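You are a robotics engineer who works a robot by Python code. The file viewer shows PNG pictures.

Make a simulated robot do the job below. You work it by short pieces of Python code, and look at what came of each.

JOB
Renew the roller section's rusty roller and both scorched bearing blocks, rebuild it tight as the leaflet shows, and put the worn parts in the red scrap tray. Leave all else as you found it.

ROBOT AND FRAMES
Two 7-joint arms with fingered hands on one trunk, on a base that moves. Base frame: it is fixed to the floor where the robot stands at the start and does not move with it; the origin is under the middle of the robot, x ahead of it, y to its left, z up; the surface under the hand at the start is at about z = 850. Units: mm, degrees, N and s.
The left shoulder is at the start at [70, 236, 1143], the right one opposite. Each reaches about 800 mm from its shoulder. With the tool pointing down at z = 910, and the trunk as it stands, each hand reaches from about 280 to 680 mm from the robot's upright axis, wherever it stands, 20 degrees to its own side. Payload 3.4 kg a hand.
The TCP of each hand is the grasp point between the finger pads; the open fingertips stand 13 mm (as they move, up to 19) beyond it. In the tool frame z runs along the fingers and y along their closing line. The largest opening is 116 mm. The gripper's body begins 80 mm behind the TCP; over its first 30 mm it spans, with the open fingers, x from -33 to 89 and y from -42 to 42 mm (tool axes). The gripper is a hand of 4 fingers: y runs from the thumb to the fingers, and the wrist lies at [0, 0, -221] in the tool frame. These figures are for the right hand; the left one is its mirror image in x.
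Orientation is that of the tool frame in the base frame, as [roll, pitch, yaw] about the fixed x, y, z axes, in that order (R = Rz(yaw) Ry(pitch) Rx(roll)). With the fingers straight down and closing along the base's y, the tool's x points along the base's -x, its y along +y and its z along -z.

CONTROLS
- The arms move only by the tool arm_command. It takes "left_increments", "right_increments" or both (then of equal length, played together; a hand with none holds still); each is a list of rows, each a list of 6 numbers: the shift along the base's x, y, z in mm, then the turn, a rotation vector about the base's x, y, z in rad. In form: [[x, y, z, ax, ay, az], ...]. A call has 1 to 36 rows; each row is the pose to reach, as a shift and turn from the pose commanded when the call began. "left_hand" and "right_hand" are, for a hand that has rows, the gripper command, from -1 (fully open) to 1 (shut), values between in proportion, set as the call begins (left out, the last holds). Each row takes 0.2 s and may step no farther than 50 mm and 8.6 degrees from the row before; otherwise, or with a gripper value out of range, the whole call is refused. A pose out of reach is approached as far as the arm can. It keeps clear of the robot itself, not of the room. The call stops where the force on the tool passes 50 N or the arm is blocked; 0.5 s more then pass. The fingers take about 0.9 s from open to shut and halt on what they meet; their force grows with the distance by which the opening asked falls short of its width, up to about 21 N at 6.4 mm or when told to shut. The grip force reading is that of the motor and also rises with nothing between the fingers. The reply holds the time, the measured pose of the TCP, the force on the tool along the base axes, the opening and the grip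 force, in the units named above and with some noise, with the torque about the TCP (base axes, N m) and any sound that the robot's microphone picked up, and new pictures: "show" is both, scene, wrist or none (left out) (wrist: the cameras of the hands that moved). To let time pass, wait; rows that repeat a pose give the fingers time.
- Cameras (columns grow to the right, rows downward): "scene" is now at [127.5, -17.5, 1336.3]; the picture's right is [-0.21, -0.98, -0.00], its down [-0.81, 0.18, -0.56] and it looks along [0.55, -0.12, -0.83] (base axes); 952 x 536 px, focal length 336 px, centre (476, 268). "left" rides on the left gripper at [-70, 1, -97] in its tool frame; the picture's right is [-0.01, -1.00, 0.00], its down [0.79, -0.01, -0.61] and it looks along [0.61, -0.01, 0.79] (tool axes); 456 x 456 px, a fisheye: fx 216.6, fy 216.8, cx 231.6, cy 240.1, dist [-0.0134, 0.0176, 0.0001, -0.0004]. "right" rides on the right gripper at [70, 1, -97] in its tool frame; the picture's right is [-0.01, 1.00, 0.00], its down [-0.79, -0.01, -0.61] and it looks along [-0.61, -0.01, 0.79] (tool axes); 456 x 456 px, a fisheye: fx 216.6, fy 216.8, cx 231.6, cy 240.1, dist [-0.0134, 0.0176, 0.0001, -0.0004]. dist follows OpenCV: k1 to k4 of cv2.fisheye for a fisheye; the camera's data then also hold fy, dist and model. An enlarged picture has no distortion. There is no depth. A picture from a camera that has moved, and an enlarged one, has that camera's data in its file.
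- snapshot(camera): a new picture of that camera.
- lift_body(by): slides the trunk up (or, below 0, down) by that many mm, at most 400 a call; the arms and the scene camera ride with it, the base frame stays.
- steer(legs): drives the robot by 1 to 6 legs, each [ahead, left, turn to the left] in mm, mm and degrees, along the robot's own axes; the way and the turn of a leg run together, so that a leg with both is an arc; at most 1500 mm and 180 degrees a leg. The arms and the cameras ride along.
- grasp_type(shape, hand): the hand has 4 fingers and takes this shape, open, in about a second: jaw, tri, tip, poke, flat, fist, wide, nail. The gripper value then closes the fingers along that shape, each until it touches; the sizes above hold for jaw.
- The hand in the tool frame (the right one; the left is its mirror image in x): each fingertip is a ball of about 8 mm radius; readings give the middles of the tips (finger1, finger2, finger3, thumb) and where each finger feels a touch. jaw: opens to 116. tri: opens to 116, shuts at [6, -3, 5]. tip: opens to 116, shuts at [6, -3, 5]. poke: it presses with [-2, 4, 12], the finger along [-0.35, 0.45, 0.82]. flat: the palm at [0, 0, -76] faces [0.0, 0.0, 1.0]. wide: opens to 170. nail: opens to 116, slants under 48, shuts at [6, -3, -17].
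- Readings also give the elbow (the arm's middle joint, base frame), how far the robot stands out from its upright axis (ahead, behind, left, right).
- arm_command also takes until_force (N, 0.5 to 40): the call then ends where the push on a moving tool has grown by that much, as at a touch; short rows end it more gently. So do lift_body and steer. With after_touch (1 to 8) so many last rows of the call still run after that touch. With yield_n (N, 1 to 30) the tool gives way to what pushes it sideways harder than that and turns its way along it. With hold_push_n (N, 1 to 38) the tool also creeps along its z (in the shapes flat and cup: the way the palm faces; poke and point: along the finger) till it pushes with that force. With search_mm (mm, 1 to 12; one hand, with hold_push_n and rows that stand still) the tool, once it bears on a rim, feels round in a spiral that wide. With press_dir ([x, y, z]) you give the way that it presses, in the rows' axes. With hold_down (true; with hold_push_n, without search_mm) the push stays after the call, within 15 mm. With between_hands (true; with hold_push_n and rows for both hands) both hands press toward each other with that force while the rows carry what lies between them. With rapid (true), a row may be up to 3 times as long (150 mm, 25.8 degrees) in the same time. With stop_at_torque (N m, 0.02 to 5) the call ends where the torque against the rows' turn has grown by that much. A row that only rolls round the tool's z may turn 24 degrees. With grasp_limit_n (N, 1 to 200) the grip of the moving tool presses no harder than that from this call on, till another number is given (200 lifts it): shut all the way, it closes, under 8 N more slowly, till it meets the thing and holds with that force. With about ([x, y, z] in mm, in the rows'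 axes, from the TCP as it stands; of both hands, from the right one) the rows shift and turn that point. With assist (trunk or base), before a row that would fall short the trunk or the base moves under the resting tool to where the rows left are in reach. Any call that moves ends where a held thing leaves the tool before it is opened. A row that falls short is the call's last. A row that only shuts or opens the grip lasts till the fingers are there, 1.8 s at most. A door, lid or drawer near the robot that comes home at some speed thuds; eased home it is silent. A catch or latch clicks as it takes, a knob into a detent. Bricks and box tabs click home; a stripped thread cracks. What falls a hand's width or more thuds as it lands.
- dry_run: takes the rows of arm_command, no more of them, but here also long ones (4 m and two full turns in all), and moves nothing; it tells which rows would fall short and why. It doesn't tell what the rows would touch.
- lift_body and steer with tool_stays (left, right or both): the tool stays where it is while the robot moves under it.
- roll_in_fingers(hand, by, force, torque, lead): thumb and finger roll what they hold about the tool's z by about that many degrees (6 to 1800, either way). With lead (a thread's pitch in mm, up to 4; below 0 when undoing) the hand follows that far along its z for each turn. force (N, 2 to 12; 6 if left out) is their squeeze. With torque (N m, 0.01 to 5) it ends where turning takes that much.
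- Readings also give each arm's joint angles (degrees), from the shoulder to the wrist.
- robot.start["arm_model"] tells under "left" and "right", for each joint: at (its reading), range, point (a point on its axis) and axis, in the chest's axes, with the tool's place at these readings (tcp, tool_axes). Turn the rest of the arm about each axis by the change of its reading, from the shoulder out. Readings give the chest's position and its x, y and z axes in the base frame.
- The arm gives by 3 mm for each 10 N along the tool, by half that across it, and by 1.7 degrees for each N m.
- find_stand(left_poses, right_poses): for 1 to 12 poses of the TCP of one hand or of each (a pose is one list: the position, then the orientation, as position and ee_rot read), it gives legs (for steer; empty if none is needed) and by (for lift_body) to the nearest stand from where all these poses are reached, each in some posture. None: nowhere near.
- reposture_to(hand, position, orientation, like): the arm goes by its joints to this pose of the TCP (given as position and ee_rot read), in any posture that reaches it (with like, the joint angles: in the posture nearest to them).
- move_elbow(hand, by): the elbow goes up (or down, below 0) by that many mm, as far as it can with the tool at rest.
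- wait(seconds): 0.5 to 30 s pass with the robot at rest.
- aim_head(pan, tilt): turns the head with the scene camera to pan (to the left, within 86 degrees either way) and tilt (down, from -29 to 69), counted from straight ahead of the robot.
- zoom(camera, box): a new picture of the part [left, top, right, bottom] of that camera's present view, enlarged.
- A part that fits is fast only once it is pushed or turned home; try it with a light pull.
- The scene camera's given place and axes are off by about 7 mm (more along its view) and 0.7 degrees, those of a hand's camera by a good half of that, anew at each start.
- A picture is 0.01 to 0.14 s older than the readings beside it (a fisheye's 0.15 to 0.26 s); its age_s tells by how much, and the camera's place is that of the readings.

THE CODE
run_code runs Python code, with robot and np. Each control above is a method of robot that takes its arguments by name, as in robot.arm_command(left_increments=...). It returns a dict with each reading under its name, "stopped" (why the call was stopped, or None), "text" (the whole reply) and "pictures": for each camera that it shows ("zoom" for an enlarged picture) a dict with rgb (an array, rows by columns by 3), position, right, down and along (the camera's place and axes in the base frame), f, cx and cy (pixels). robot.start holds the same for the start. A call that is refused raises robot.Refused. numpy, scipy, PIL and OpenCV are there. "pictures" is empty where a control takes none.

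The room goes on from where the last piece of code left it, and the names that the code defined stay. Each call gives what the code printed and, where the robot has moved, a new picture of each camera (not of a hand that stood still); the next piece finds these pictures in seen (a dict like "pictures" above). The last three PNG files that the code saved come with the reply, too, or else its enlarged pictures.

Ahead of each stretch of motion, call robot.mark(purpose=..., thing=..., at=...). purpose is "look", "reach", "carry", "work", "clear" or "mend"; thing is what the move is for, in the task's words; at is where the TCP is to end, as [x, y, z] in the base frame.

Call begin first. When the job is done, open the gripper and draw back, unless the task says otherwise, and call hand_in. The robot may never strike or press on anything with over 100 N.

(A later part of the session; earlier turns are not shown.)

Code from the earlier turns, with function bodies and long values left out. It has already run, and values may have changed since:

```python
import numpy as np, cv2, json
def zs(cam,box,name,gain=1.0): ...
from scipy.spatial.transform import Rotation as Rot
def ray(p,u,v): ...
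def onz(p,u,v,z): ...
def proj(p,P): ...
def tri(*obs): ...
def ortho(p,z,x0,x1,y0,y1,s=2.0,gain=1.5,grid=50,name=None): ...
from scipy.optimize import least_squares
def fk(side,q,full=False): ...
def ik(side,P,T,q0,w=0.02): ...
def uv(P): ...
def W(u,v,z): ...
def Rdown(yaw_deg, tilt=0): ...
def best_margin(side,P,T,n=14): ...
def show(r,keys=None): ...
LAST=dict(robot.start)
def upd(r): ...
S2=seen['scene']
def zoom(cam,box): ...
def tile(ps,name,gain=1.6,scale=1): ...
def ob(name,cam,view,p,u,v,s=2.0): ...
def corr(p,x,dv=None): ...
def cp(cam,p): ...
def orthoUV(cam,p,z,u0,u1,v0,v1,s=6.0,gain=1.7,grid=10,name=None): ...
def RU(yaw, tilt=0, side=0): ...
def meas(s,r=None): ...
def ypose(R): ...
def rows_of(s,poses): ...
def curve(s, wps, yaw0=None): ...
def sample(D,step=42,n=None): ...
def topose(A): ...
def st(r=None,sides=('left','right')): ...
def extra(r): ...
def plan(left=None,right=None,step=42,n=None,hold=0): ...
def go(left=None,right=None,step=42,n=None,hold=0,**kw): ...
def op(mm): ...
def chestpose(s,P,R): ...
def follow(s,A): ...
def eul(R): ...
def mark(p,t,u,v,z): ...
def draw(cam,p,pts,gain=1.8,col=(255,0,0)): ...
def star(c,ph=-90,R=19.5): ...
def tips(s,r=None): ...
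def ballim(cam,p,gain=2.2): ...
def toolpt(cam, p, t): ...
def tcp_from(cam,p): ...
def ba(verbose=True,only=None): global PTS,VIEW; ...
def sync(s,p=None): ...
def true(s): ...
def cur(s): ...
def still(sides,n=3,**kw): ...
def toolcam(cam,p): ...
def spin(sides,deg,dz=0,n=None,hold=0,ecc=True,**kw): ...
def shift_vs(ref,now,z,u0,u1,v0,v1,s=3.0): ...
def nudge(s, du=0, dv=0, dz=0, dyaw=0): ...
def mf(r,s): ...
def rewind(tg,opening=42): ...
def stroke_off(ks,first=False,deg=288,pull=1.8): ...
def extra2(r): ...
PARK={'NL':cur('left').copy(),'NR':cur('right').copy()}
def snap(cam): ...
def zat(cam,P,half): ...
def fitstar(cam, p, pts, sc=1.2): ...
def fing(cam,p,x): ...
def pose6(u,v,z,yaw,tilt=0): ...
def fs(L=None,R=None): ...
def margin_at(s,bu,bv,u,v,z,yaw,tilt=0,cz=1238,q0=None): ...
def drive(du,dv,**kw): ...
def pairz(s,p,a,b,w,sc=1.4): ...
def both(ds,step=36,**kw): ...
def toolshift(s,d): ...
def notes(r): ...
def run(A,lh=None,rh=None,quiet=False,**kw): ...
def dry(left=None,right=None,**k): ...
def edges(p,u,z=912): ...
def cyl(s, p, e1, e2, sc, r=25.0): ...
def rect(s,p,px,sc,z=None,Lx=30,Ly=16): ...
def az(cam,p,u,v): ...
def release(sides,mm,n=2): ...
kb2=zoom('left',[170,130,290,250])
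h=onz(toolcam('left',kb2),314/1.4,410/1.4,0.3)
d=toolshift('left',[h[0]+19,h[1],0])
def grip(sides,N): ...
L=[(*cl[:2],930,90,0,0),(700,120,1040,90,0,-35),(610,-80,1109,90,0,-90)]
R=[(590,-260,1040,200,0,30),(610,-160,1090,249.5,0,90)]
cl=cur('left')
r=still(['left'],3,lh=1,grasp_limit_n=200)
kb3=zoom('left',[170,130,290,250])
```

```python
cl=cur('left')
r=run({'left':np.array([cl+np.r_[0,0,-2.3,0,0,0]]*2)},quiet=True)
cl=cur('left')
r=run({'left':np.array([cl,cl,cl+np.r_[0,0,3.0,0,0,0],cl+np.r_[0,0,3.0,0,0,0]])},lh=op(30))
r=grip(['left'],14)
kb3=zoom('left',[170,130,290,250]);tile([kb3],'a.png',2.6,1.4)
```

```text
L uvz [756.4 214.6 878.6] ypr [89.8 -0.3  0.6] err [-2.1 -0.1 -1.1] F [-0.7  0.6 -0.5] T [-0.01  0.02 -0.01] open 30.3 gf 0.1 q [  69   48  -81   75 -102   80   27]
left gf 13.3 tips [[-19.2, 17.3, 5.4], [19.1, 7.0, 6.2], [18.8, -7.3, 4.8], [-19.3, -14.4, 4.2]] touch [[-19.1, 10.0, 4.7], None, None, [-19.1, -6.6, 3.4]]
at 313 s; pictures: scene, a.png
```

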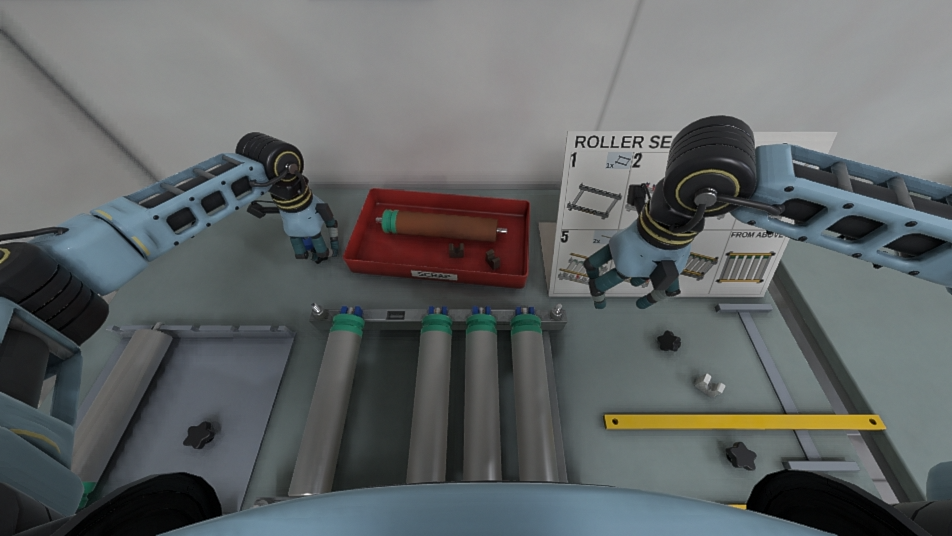

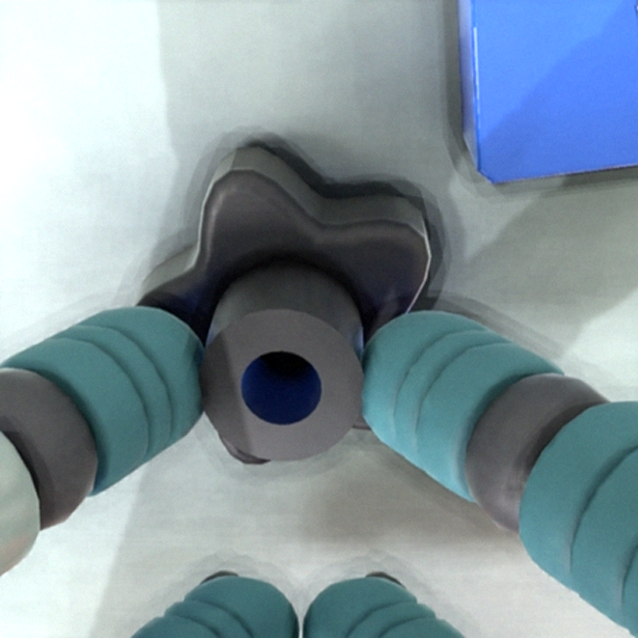

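```python
cl=cur('left')
L=[(*cl[:2],930,90,0,0),(700,120,1040,90,0,-35),(610,-77,1109,90,0,-90)];R=[(590,-260,1040,200,0,30),(608.5,-150,1090,249.5,0,90)]
r=go(left=L,right=R,rh=op(46),step=36)
print(r['left_fingertips'])
a=zoom('left',[170,130,290,250]);b=zoom('right',[170,125,290,245]);c=zat('scene',W(610,-110,1090),50)
tile([a,b],'a.png',2.6,1.4);tile([c],'b.png',2,1.2);hoL,hoR,hoS=a,b,c
```

```text
left_touch [[-19.8, 10.5, 4.0], None, None, [-18.0, -6.4, 3.7]]
L uvz [ 609.2  -77.3 1108.5] ypr [ 89.9  -0.2 -89.7] err [-0.8 -0.3 -0.5] F [-0.6 -0.1 -1.2] T [-0.02  0.    0.01] open 9.0 gf 14.1 q [ 38  60 -54 119 -28  40   2]
R uvz [ 604.4 -151.7 1090.4] ypr [-1.105e+02  1.000e-01  8.990e+01] err [-4.1 -1.7  0.4] F [-0.3 -0.5 -0.5] T [ 0.01  0.02 -0.01] open 45.6 gf 0.0 q [  44   68  -65  118  -14   42 -172]
[[-19.4, 15.0, 4.1], [19.0, 4.8, 4.7], [18.8, -4.6, 4.2], [-19.1, -12.1, 3.6]]
at 317 s; pictures: scene, right, left, a.png, b.png
```

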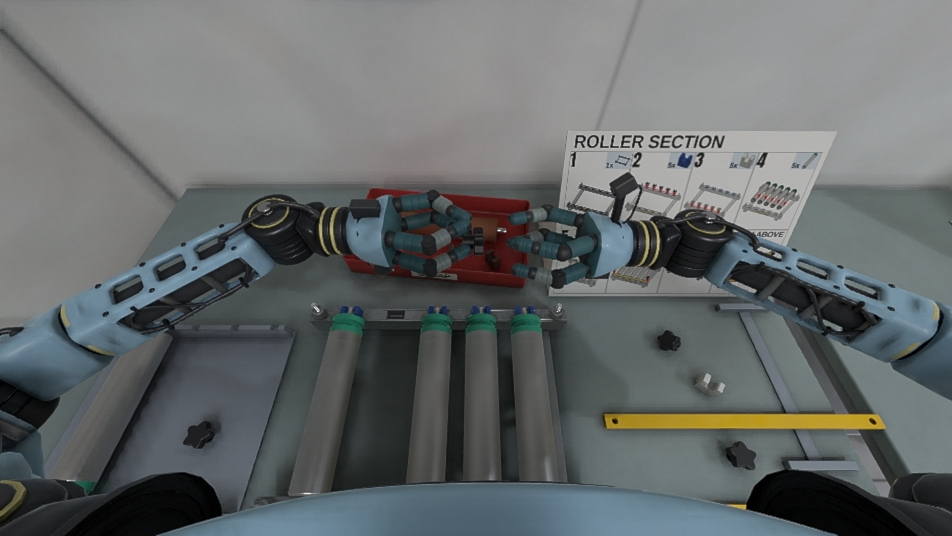

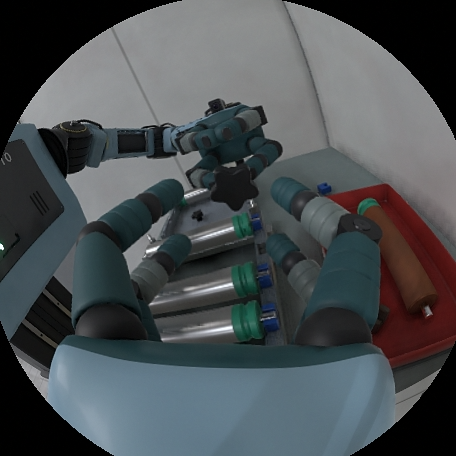

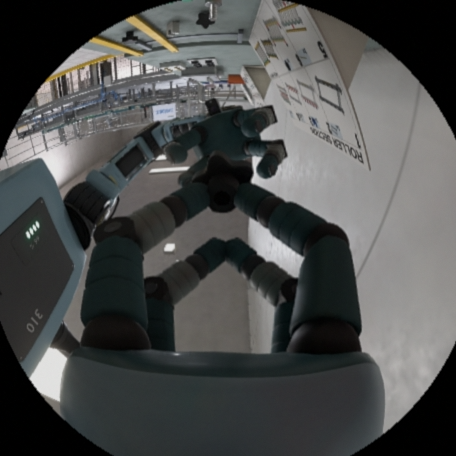

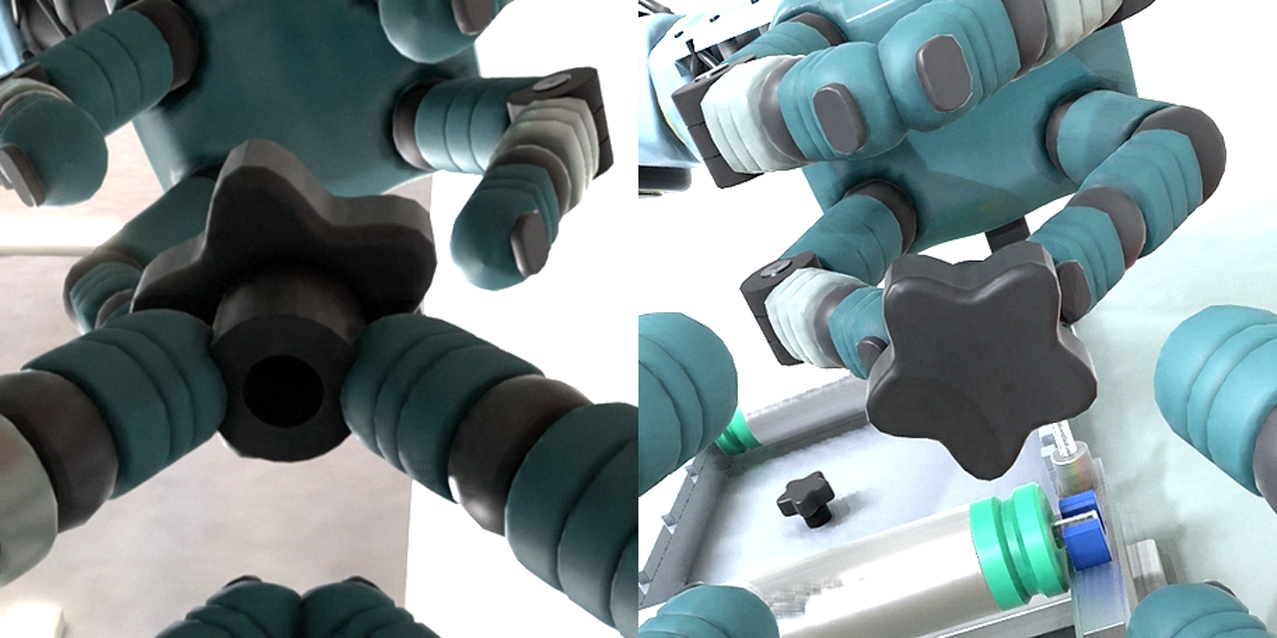

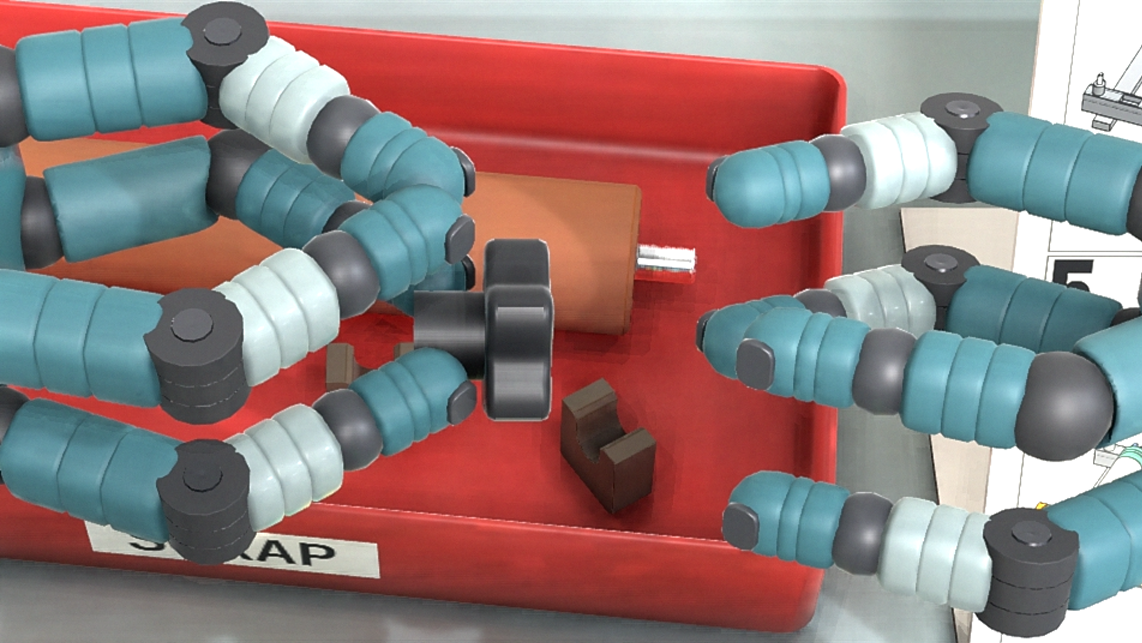

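```python
def fitstar(cam,p,pts,sc=1.2,z0=-1,zs=3,ox=0,ts=0.5):
    q=toolcam(cam,p)
    def model(x):
        R=Rot.from_rotvec([x[3],x[4],0]).as_matrix()
        return np.array([x[:3]+R@(np.array([np.cos(x[5]+np.radians(36*k)),np.sin(x[5]+np.radians(36*k)),0])*(18.6 if k%2==0 else 12.6)) for k,_,_ in pts])
    best=None
    for ph in np.radians(np.arange(0,360,45)):
        s=least_squares(lambda x:np.r_[(proj(q,model(x))-np.array([[(a-ox)/sc,b/sc] for _,a,b in pts])).ravel()/2,x[3:5]/ts,(x[2]-z0)/zs],[0,0,z0,0,0,ph])
        if best is None or s.cost<best.cost: best=s
    x=best.x;print('cost',round(best.cost,1),'pos',x[:3].round(1),'tilt about x,y',np.degrees(x[3:5]).round(1),'phase',round(np.degrees(x[5])%72,1));return x
pts=[(0,897,283),(1,972,305),(2,1050,271),(3,1058,338),(4,1097,402),(5,1032,428),(6,992,479),(7,940,438),(8,871,414),(9,897,350)]
x=fitstar('right',hoR,pts,1.4,45,10,638)
# depth along v from the head camera: knob top against the right fingertips
q=cp('scene',hoS);print(uv(onz(q,552/1.2,330/1.2,1090)),uv(onz(q,485/1.2,330/1.2,1090)),[uv(t) for t in tips('right')],[proj(q,t).round()*1.2 for t in tips('right')])
```

```text
cost 14.4 pos [ 1.2  4.1 46.4] tilt about x,y [-2.1  3.4] phase 31.2
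[ 608.6 -106.1 1090. ] [ 608.7  -92.6 1090. ] [array([ 640.2, -146.2, 1097.7]), array([ 626.7, -147.2, 1060.8]), array([ 568.4, -146.3, 1083.7]), array([ 581.7, -146.7, 1118.1])] [array([744. , 187.2]), array([736.8, 348. ]), array([760.8, 513.6]), array([777.6, 350.4])]
at 317 s; pictures: none, as the robot has not moved
```

```python
cr=cur('right');d=toolshift('right',[1.2,4.1,0]);e=toolshift('right',[0,0,45.6])
r=go(right=[tuple(cr+np.r_[d+0.4*e,0,0,0]),tuple(cr+np.r_[d+e,0,0,0])],step=10,rh=op(42),until_force=4)
b=zoom('right',[175,165,295,285]);c=zat('scene',W(610,-110,1090),50)
tile([b],'a.png',2.6,1.4);tile([c],'b.png',2,1.2);hoR2=b
```

```text
R uvz [ 610.2 -106.4 1089.6] ypr [-110.5   -0.    89.9] err [-2.5 -2.  -0.1] F [ 0.5 -0.2 -0.1] T [0.04 0.02 0.04] open 41.1 gf 0.1 q [  39   58  -58  118  -28   37 -161]
at 319 s; pictures: scene, right, a.png, b.png
```

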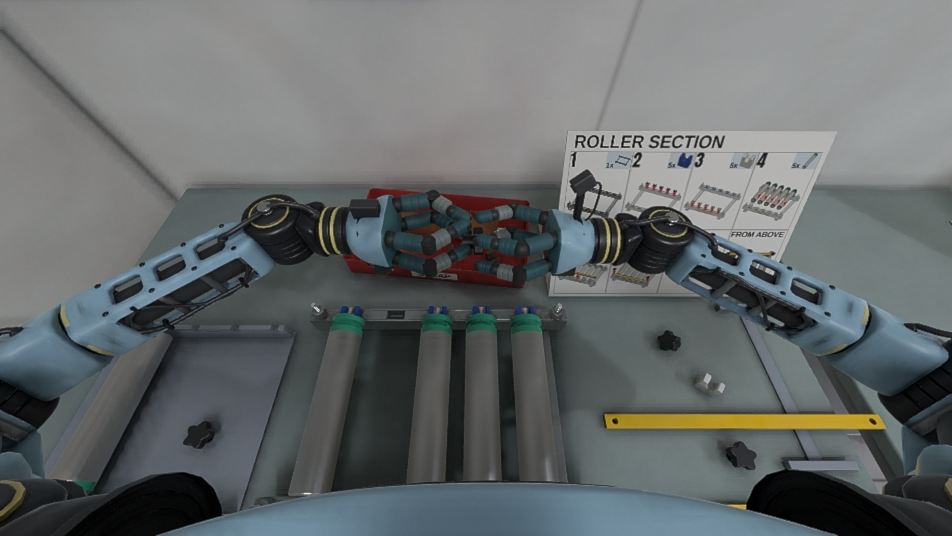

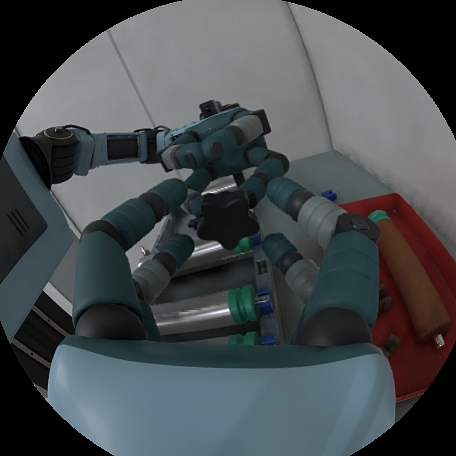

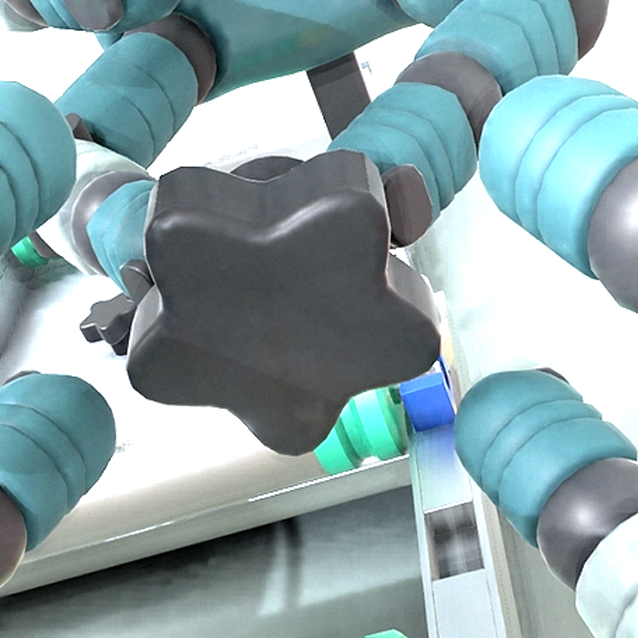

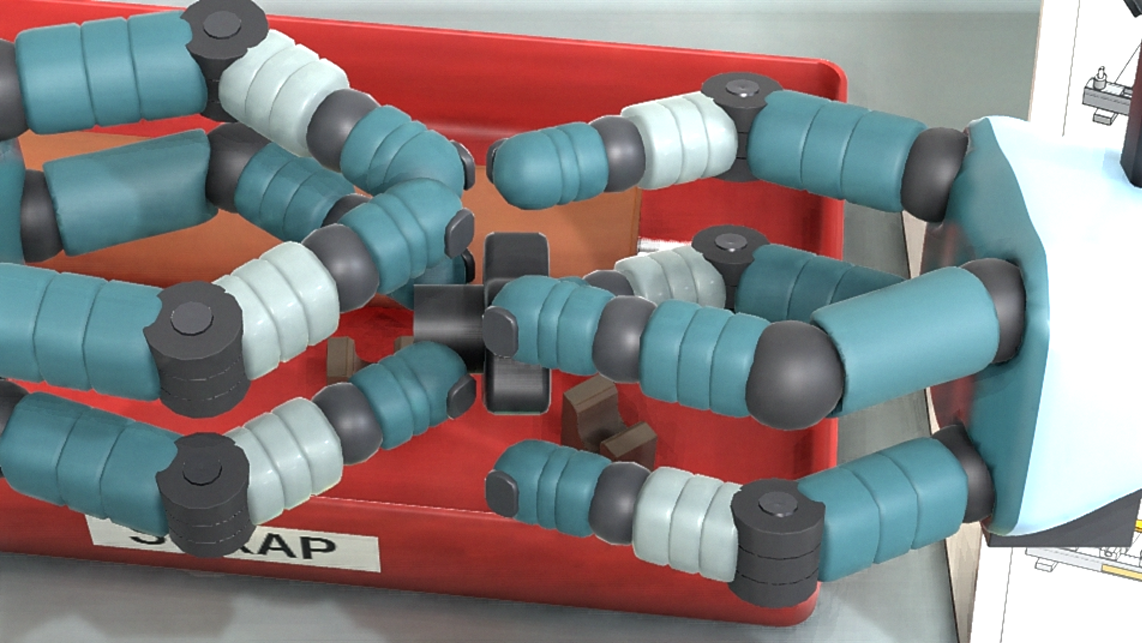

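```python
r=grip(['right'],11)
ok=sum(t is not None for t in r.get('right_touch',[]))>=4
if not ok:
    r=still(['right'],2,quiet=True);print(r['right_touch'],r['right_fingertips'],r['right_grasp_force']);ok=sum(t is not None for t in r.get('right_touch',[]))>=3
if ok:
    r=release(['left'],40);print(r['right_touch'],r['right_fingertips'],r['right_grasp_force'])
b=zoom('right',[175,165,295,285]);tile([b],'a.png',2.6,1.4)
```

```text
right gf 9.3 tips [[18.8, 14.3, 4.4], [-19.1, 11.7, 4.5], [-19.5, -8.3, 4.7], [18.5, -10.6, 3.1]] touch [[13.9, 12.4, 3.9], [-16.2, 7.1, 3.0], [-14.2, -7.8, 3.2], [13.9, -10.0, 4.2]]
left open 41.5 gf 0.0 touch None
[[13.7, 11.9, 3.4], [-16.2, 7.6, 3.8], [-14.1, -8.7, 2.7], [13.8, -10.1, 3.3]] [[19.0, 15.5, 3.7], [-19.1, 11.7, 4.5], [-19.3, -10.1, 5.0], [18.5, -10.6, 3.1]] 8.2
at 323 s; pictures: scene, right, left, a.png
```

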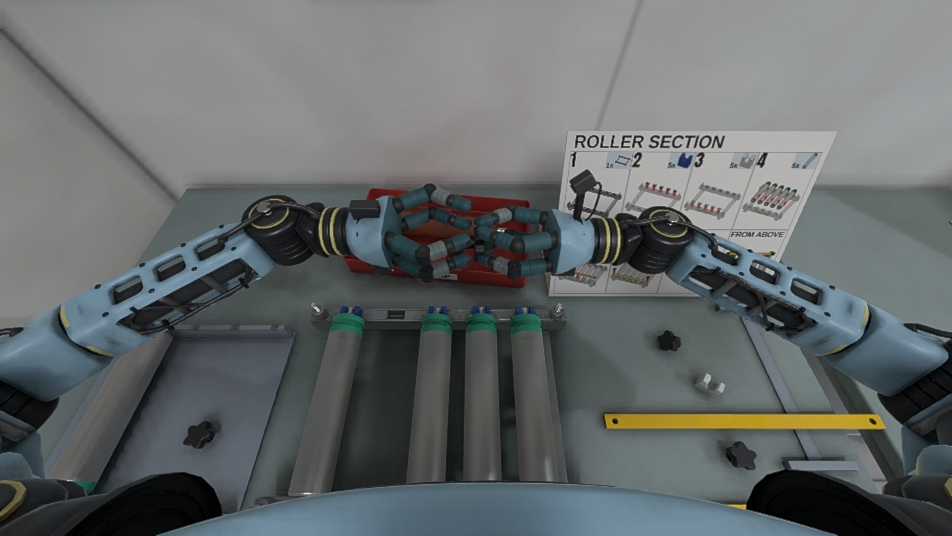

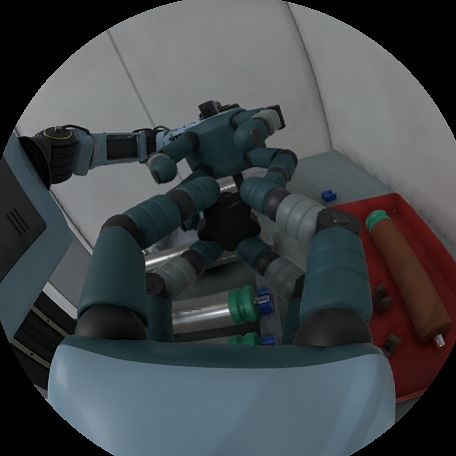

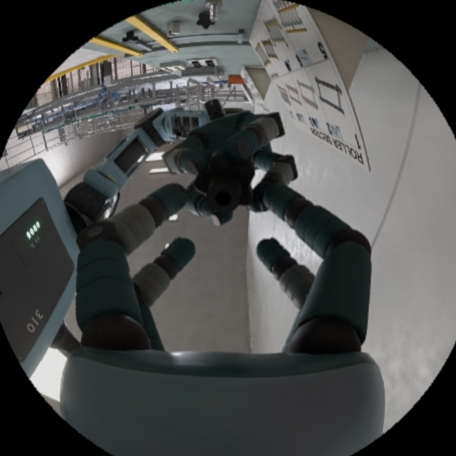

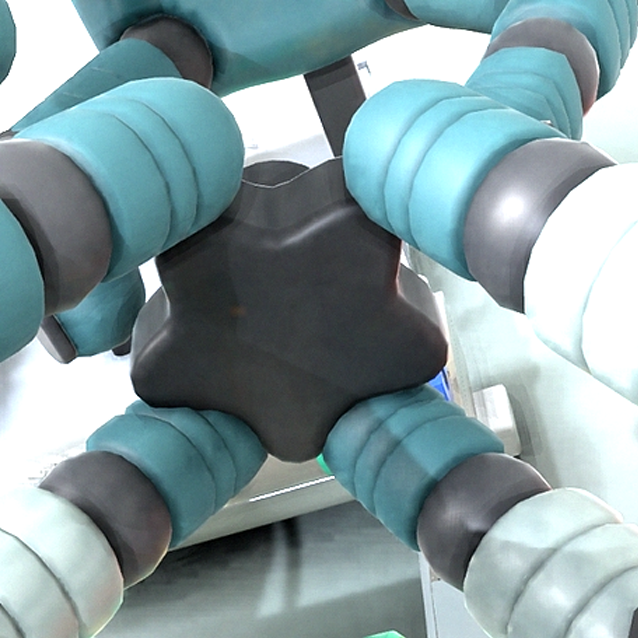

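```python
nudge('right',-2.5,-1.8,0)
cl=cur('left');cr=cur('right')
mark("mend","far left star knob and blue bearing block",520,-305,876)
L=[(cl[0],cl[1]+45,cl[2],90,0,-88),(700,150,1030,50,0,-35),(762,266.5,935,6.7,0,0),(762,266.5,905,6.7,0,0)]
R=[(cr[0],cr[1]-30,cr[2],249,0,88),(545,-270,1020,205,0,30),(520,-305,935,180,0,0),(520,-305,892,180,0,0)]
if dry(left=L,right=R,step=36):
    r=go(left=L,right=R,step=36,lh=op(44))
    bb=zoom('left',[175,110,285,220]);b=zoom('right',[175,165,295,285]);tile([bb,b],'a.png',2.4,1.4)
```

```text
19 rows: ['every row is in reach']
   right_touch [[14.0, 10.2, 1.9], [-15.6, 6.9, 3.0], [-16.0, -7.1, 4.0], [13.8, -8.1, 3.2]]
L uvz [758.9 268.5 903.6] ypr [6.8 0.2 0. ] err [-3.1  2.  -1.4] F [0.3 0.7 0.3] T [ 0.05  0.02 -0.02] open 45.5 gf 0.1 q [  64   52  -68   73 -105   86  -65]
R uvz [ 518.7 -306.9  892.4] ypr [179.9  -0.5   0. ] err [-1.3 -1.9  0.4] F [ 0.2 -0.5  0. ] T [-0.    0.01 -0.03] open 11.0 gf 8.2 q [  51   69  -77  139 -116   85  -20]
at 328 s; pictures: scene, right, left, a.png
```

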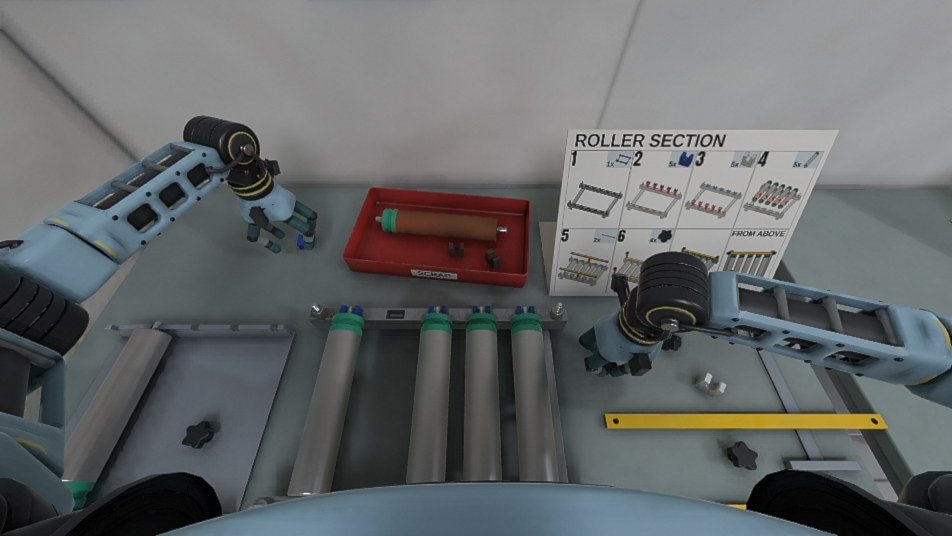

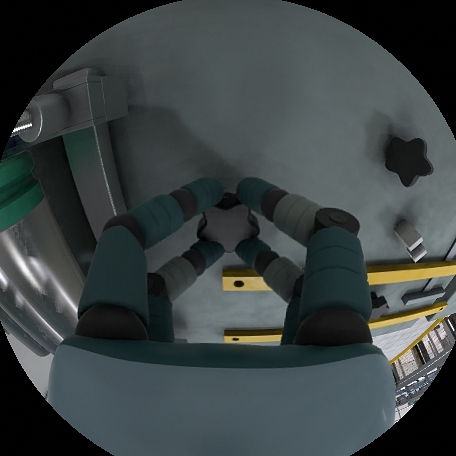

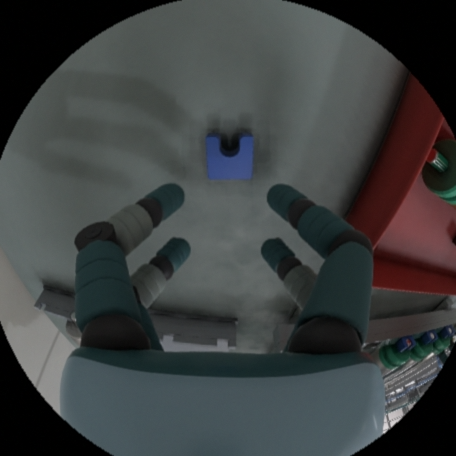

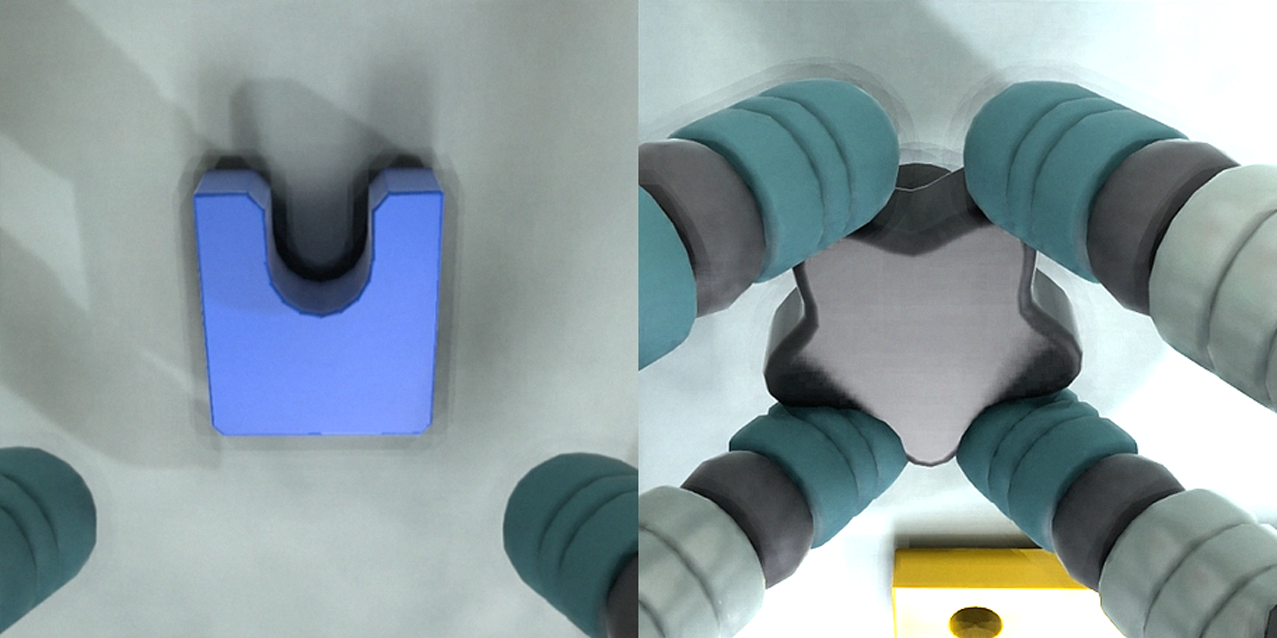

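```python
q=toolcam('left',bb)
P=np.array([onz(q,a/1.4,b/1.4,36.8) for a,b in[(194,195),(443,193),(431,435),(212,435)]]);print(P.round(1))
bot=(P[2]+P[3])/2;top=(P[0]+P[1])/2;ang=np.degrees(np.arctan2(*(bot-top)[[1,0]]));print(bot,top,ang)
nudge('left',-2.5,1.6,-1.0)
cl=cur('left');d=toolshift('left',[bot[0]-6.5+19,bot[1],0])
r=go(left=[(cl[0]+d[0],cl[1]+d[1],885,cl[3]),(cl[0]+d[0],cl[1]+d[1],865.5,cl[3])],right=[(520,-305,873.5,180)],step=7,hold=1,until_force=4)
```

```text
[[-44.8  13.3  36.8]
 [-45.4 -15.9  36.8]
 [-16.  -16.6  36.8]
 [-15.6  12.9  36.8]]
[-15.8113559   -1.82957065  36.8       ] [-45.09775454  -1.31784397  36.8       ] -1.0010379231618716
STOPPED: stopped in row 8 (right hand): the force on the tool changed by as much as was asked; the commanded pose now lies on the row's line, as far along as the tool got
   right_touch [[14.3, 10.2, 2.9], [-16.3, 7.1, 3.7], [-14.9, -6.6, 4.0], [13.6, -8.0, 2.9]]
L uvz [762.3 266.1 870. ] ypr [6.8 0.3 0. ] err [0. 0. 0.] F [ 0.8 -0.5 -0.2] T [-0.   -0.02 -0.01] open 45.5 gf 0.1 q [  62   50  -70   69 -106   82  -66]
R uvz [ 519.4 -305.3  877.7] ypr [179.9  -0.5   0. ] err [0. 0. 0.] F [ 0.1 -0.4  1.6] T [ 0.01  0.04 -0.01] open 10.0 gf 10.5 q [  50   68  -78  137 -119   84  -20]
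at 330 s; pictures: scene, right, left
```

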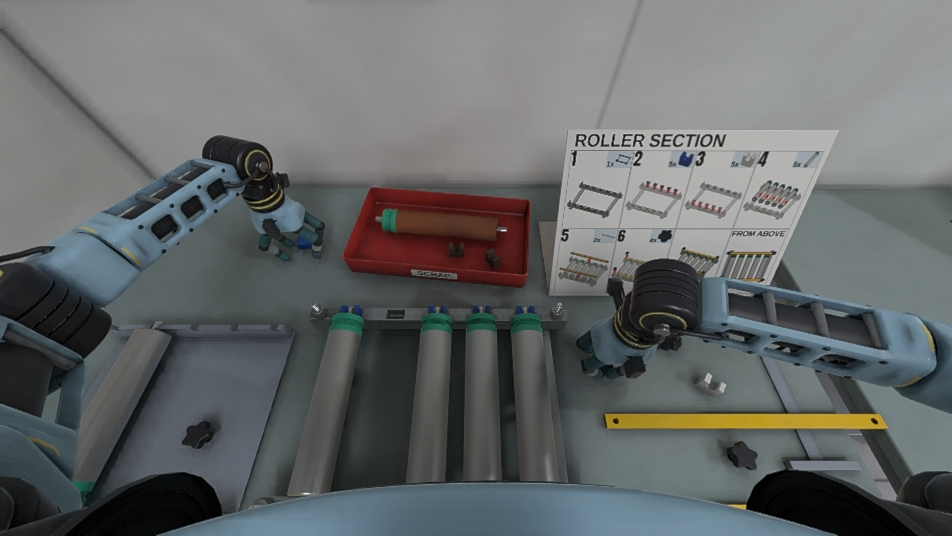

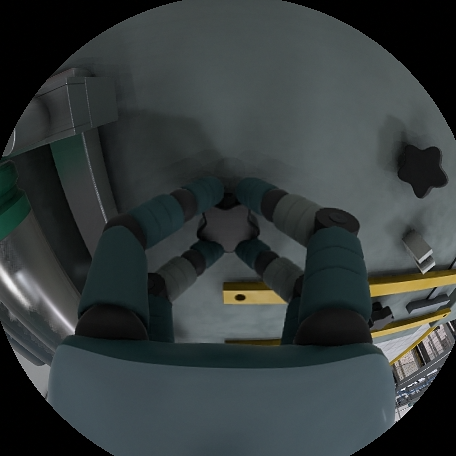

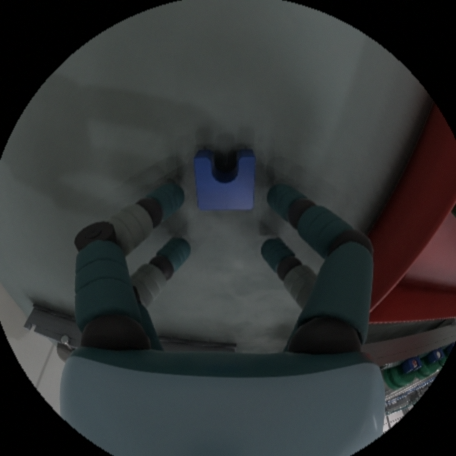

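```python
PARK['FL']=cur('right').copy()
cl=cur('left');cr=cur('right')
r=run({'left':np.array([cl+np.r_[0,0,-k,0,0,0] for k in(2,4,5,5)]),'right':np.array([cr]*4)},rh=op(44))
bb2=zoom('left',[175,125,285,235]);b=zoom('right',[175,165,295,285]);tile([bb2,b],'a.png',2.4,1.4)
```

```text
right_touch [None, None, [-13.9, -20.4, 4.6], [13.3, -20.0, 2.0]]
L uvz [763.5 266.  865. ] ypr [6.8 0.3 0. ] err [ 1.2 -0.1  0. ] F [0.7 0.5 0.2] T [0.01 0.02 0.  ] open 45.5 gf 0.2 q [  61   49  -70   68 -106   81  -66]
R uvz [ 519.1 -305.3  877.2] ypr [179.9  -0.4   0. ] err [-0.2  0.  -0.5] F [ 0.1  0.9 -0.1] T [0.01 0.02 0.03] open 32.7 gf 6.1 q [  50   68  -78  137 -119   83  -20]
at 331 s; pictures: scene, right, left, a.png
```

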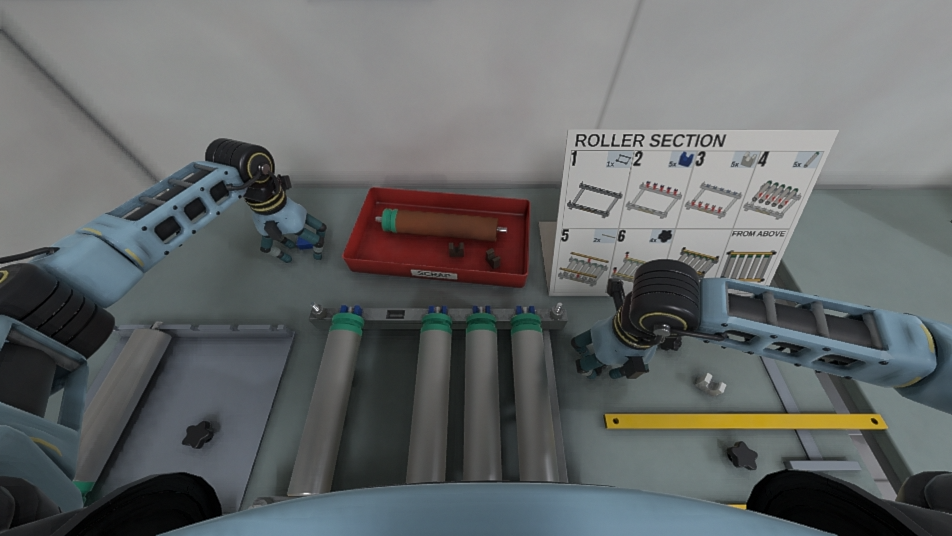

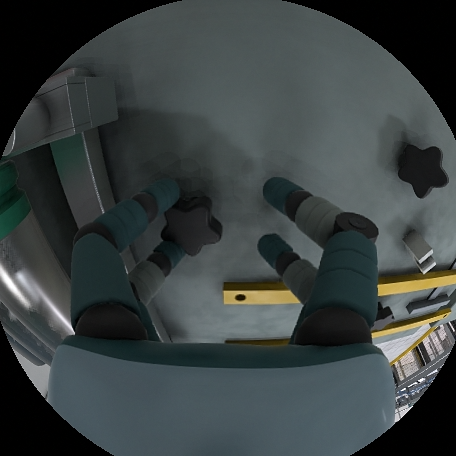

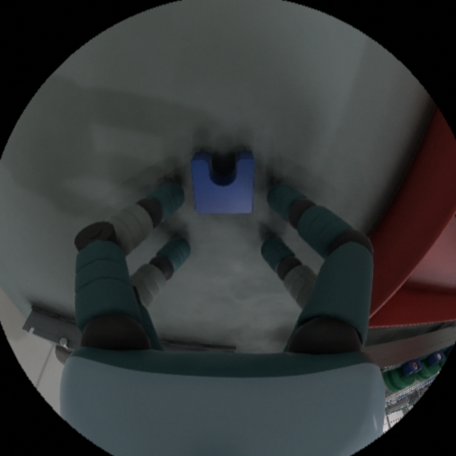

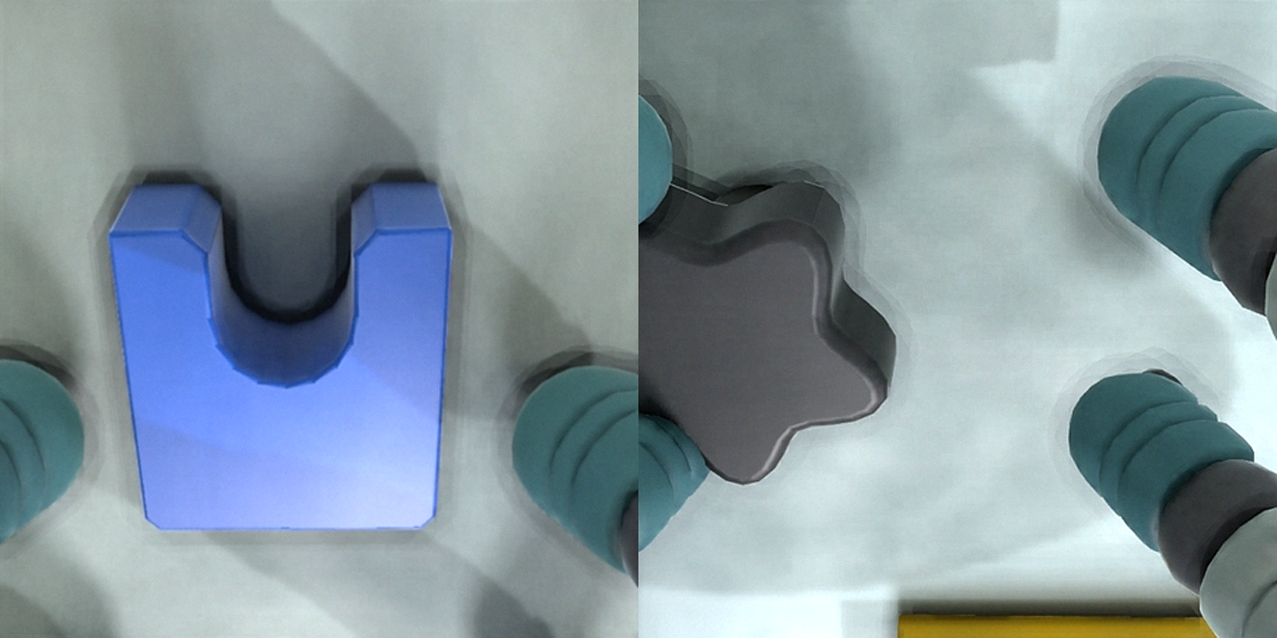

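```python
print(LAST['right_fingertips'],LAST['right_touch'])
b=zoom('right',[135,165,255,285]);c=zat('scene',W(520,-285,875),45);tile([b],'a.png',3,1.5);tile([c],'b.png',2.4,1.2);wb=b
```

```text
[[19.2, 15.2, 0.8], [-18.9, 14.4, 0.7], [-18.6, -18.6, 1.8], [18.9, -22.6, 2.5]] [None, None, [-13.9, -20.4, 4.6], [13.3, -20.0, 2.0]]
at 331 s; pictures: a.png, b.png
```

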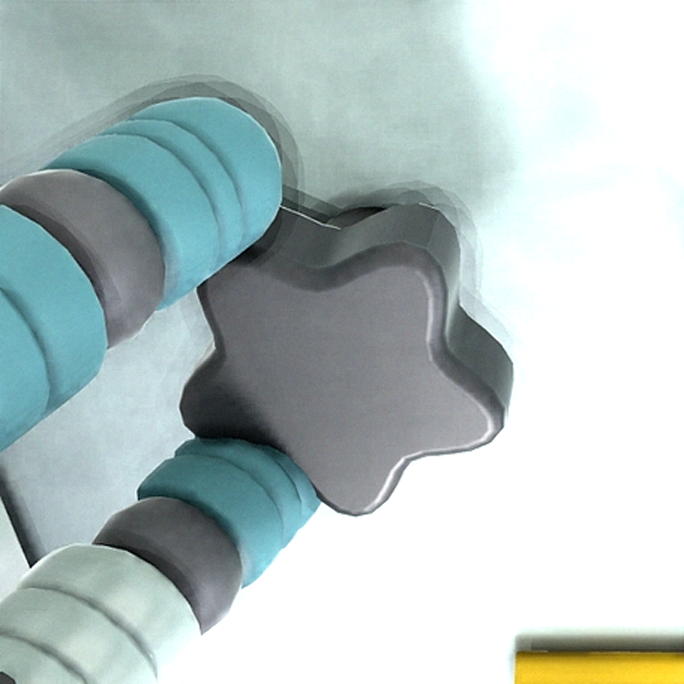

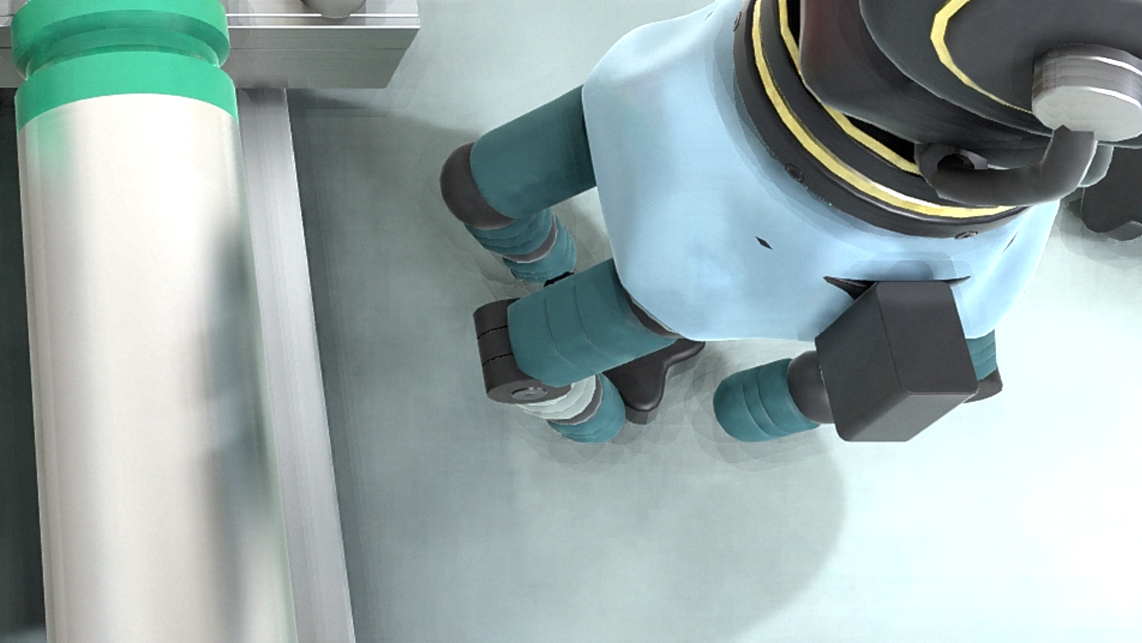

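```python
q=toolcam('left',bb2)
P=np.array([onz(q,a/1.4,b/1.4,-2.0) for a,b in[(109,234),(453,229),(433,529),(146,529)]]);print(P.round(1),P.mean(0))
r=grip(['left'],14)
print(r['right_fingertips'],r.get('right_touch'),r['right_grasp_force'],r['right_opening'])
bb3=zoom('left',[175,125,285,235]);b=zoom('right',[135,165,255,285]);tile([bb3,b],'a.png',2.6,1.4)
```

```text
[[-41.2  16.1  -2. ]
 [-41.9 -13.4  -2. ]
 [-12.3 -13.6  -2. ]
 [-12.   15.6  -2. ]] [-26.83201308   1.17264806  -2.        ]
left gf 0.1 tips [[-19.5, 22.3, 5.4], [19.0, 10.9, 4.1], [18.7, -4.3, 5.0], [-19.3, -24.2, 5.0]] touch None
[[18.7, 29.2, 5.4], [-19.4, 29.5, 4.6], [-19.6, -29.3, 4.4], [18.9, -30.5, 4.7]] [None, None, [-14.2, -30.3, 3.0], [12.0, -28.9, 2.7]] 0.5 43.0
at 334 s; pictures: scene, right, left, a.png
```

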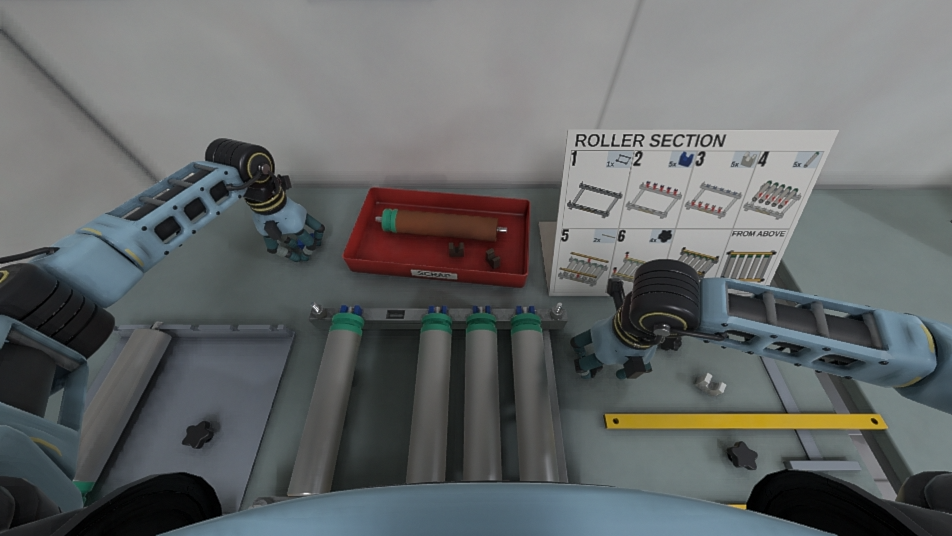

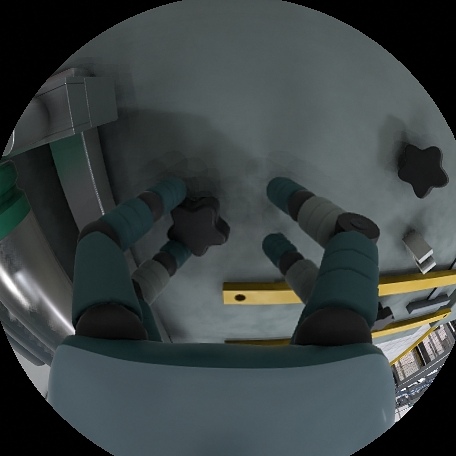

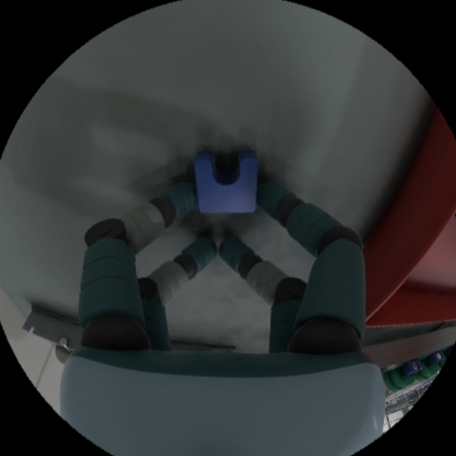

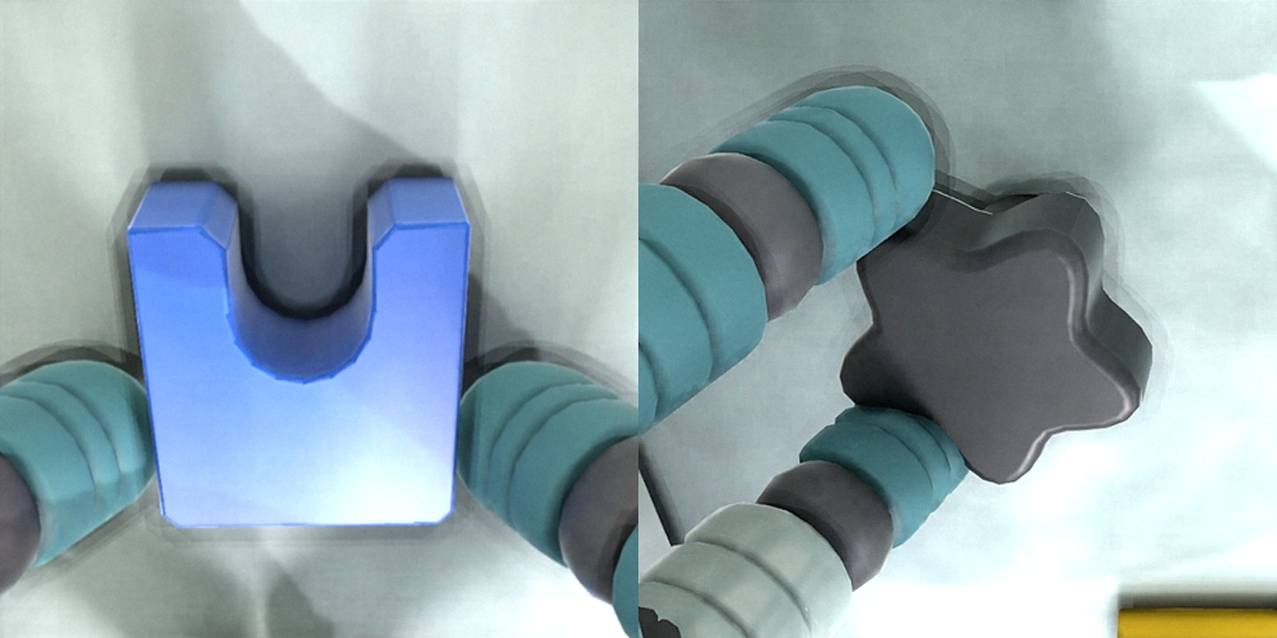

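```python
pts=[(0,1060,243),(1,1076,338),(2,1136,405),(3,1045,432),(4,1003,482),(6,843,385),(7,876,325),(9,970,268)]
xk=fitstar('right',b,pts,1.4,0,3,638)
lob=[xk[:2]+19*np.array([np.cos(xk[5]+np.radians(72*k)),np.sin(xk[5]+np.radians(72*k))]) for k in range(5)];print(np.round(lob,1))
P,R=meas('right');print(uv(P+R@xk[:3]))
rr=snap('right');Rr=cp('right',rr)
e=zoom('right',[20,50,160,190]);tile([e],'a.png',2,1.5)
print(LAST['left_fingertips'],LAST.get('left_touch'))
```

```text
cost 11.2 pos [ -3.5 -18.7   1.1] tilt about x,y [-7.9 -0.4] phase 35.0
[[ 12.1  -7.8]
 [ -9.1  -0.6]
 [-22.5 -18.4]
 [ -9.7 -36.7]
 [ 11.7 -30.2]]
[ 515.8 -286.6  876.2]
[[-19.5, 22.3, 5.4], [19.0, 10.9, 4.1], [18.7, -4.3, 5.0], [-19.3, -24.2, 5.0]] [[-18.1, 10.3, 4.1], None, None, [-17.6, -7.1, 4.0]]
at 334 s; pictures: a.png
```

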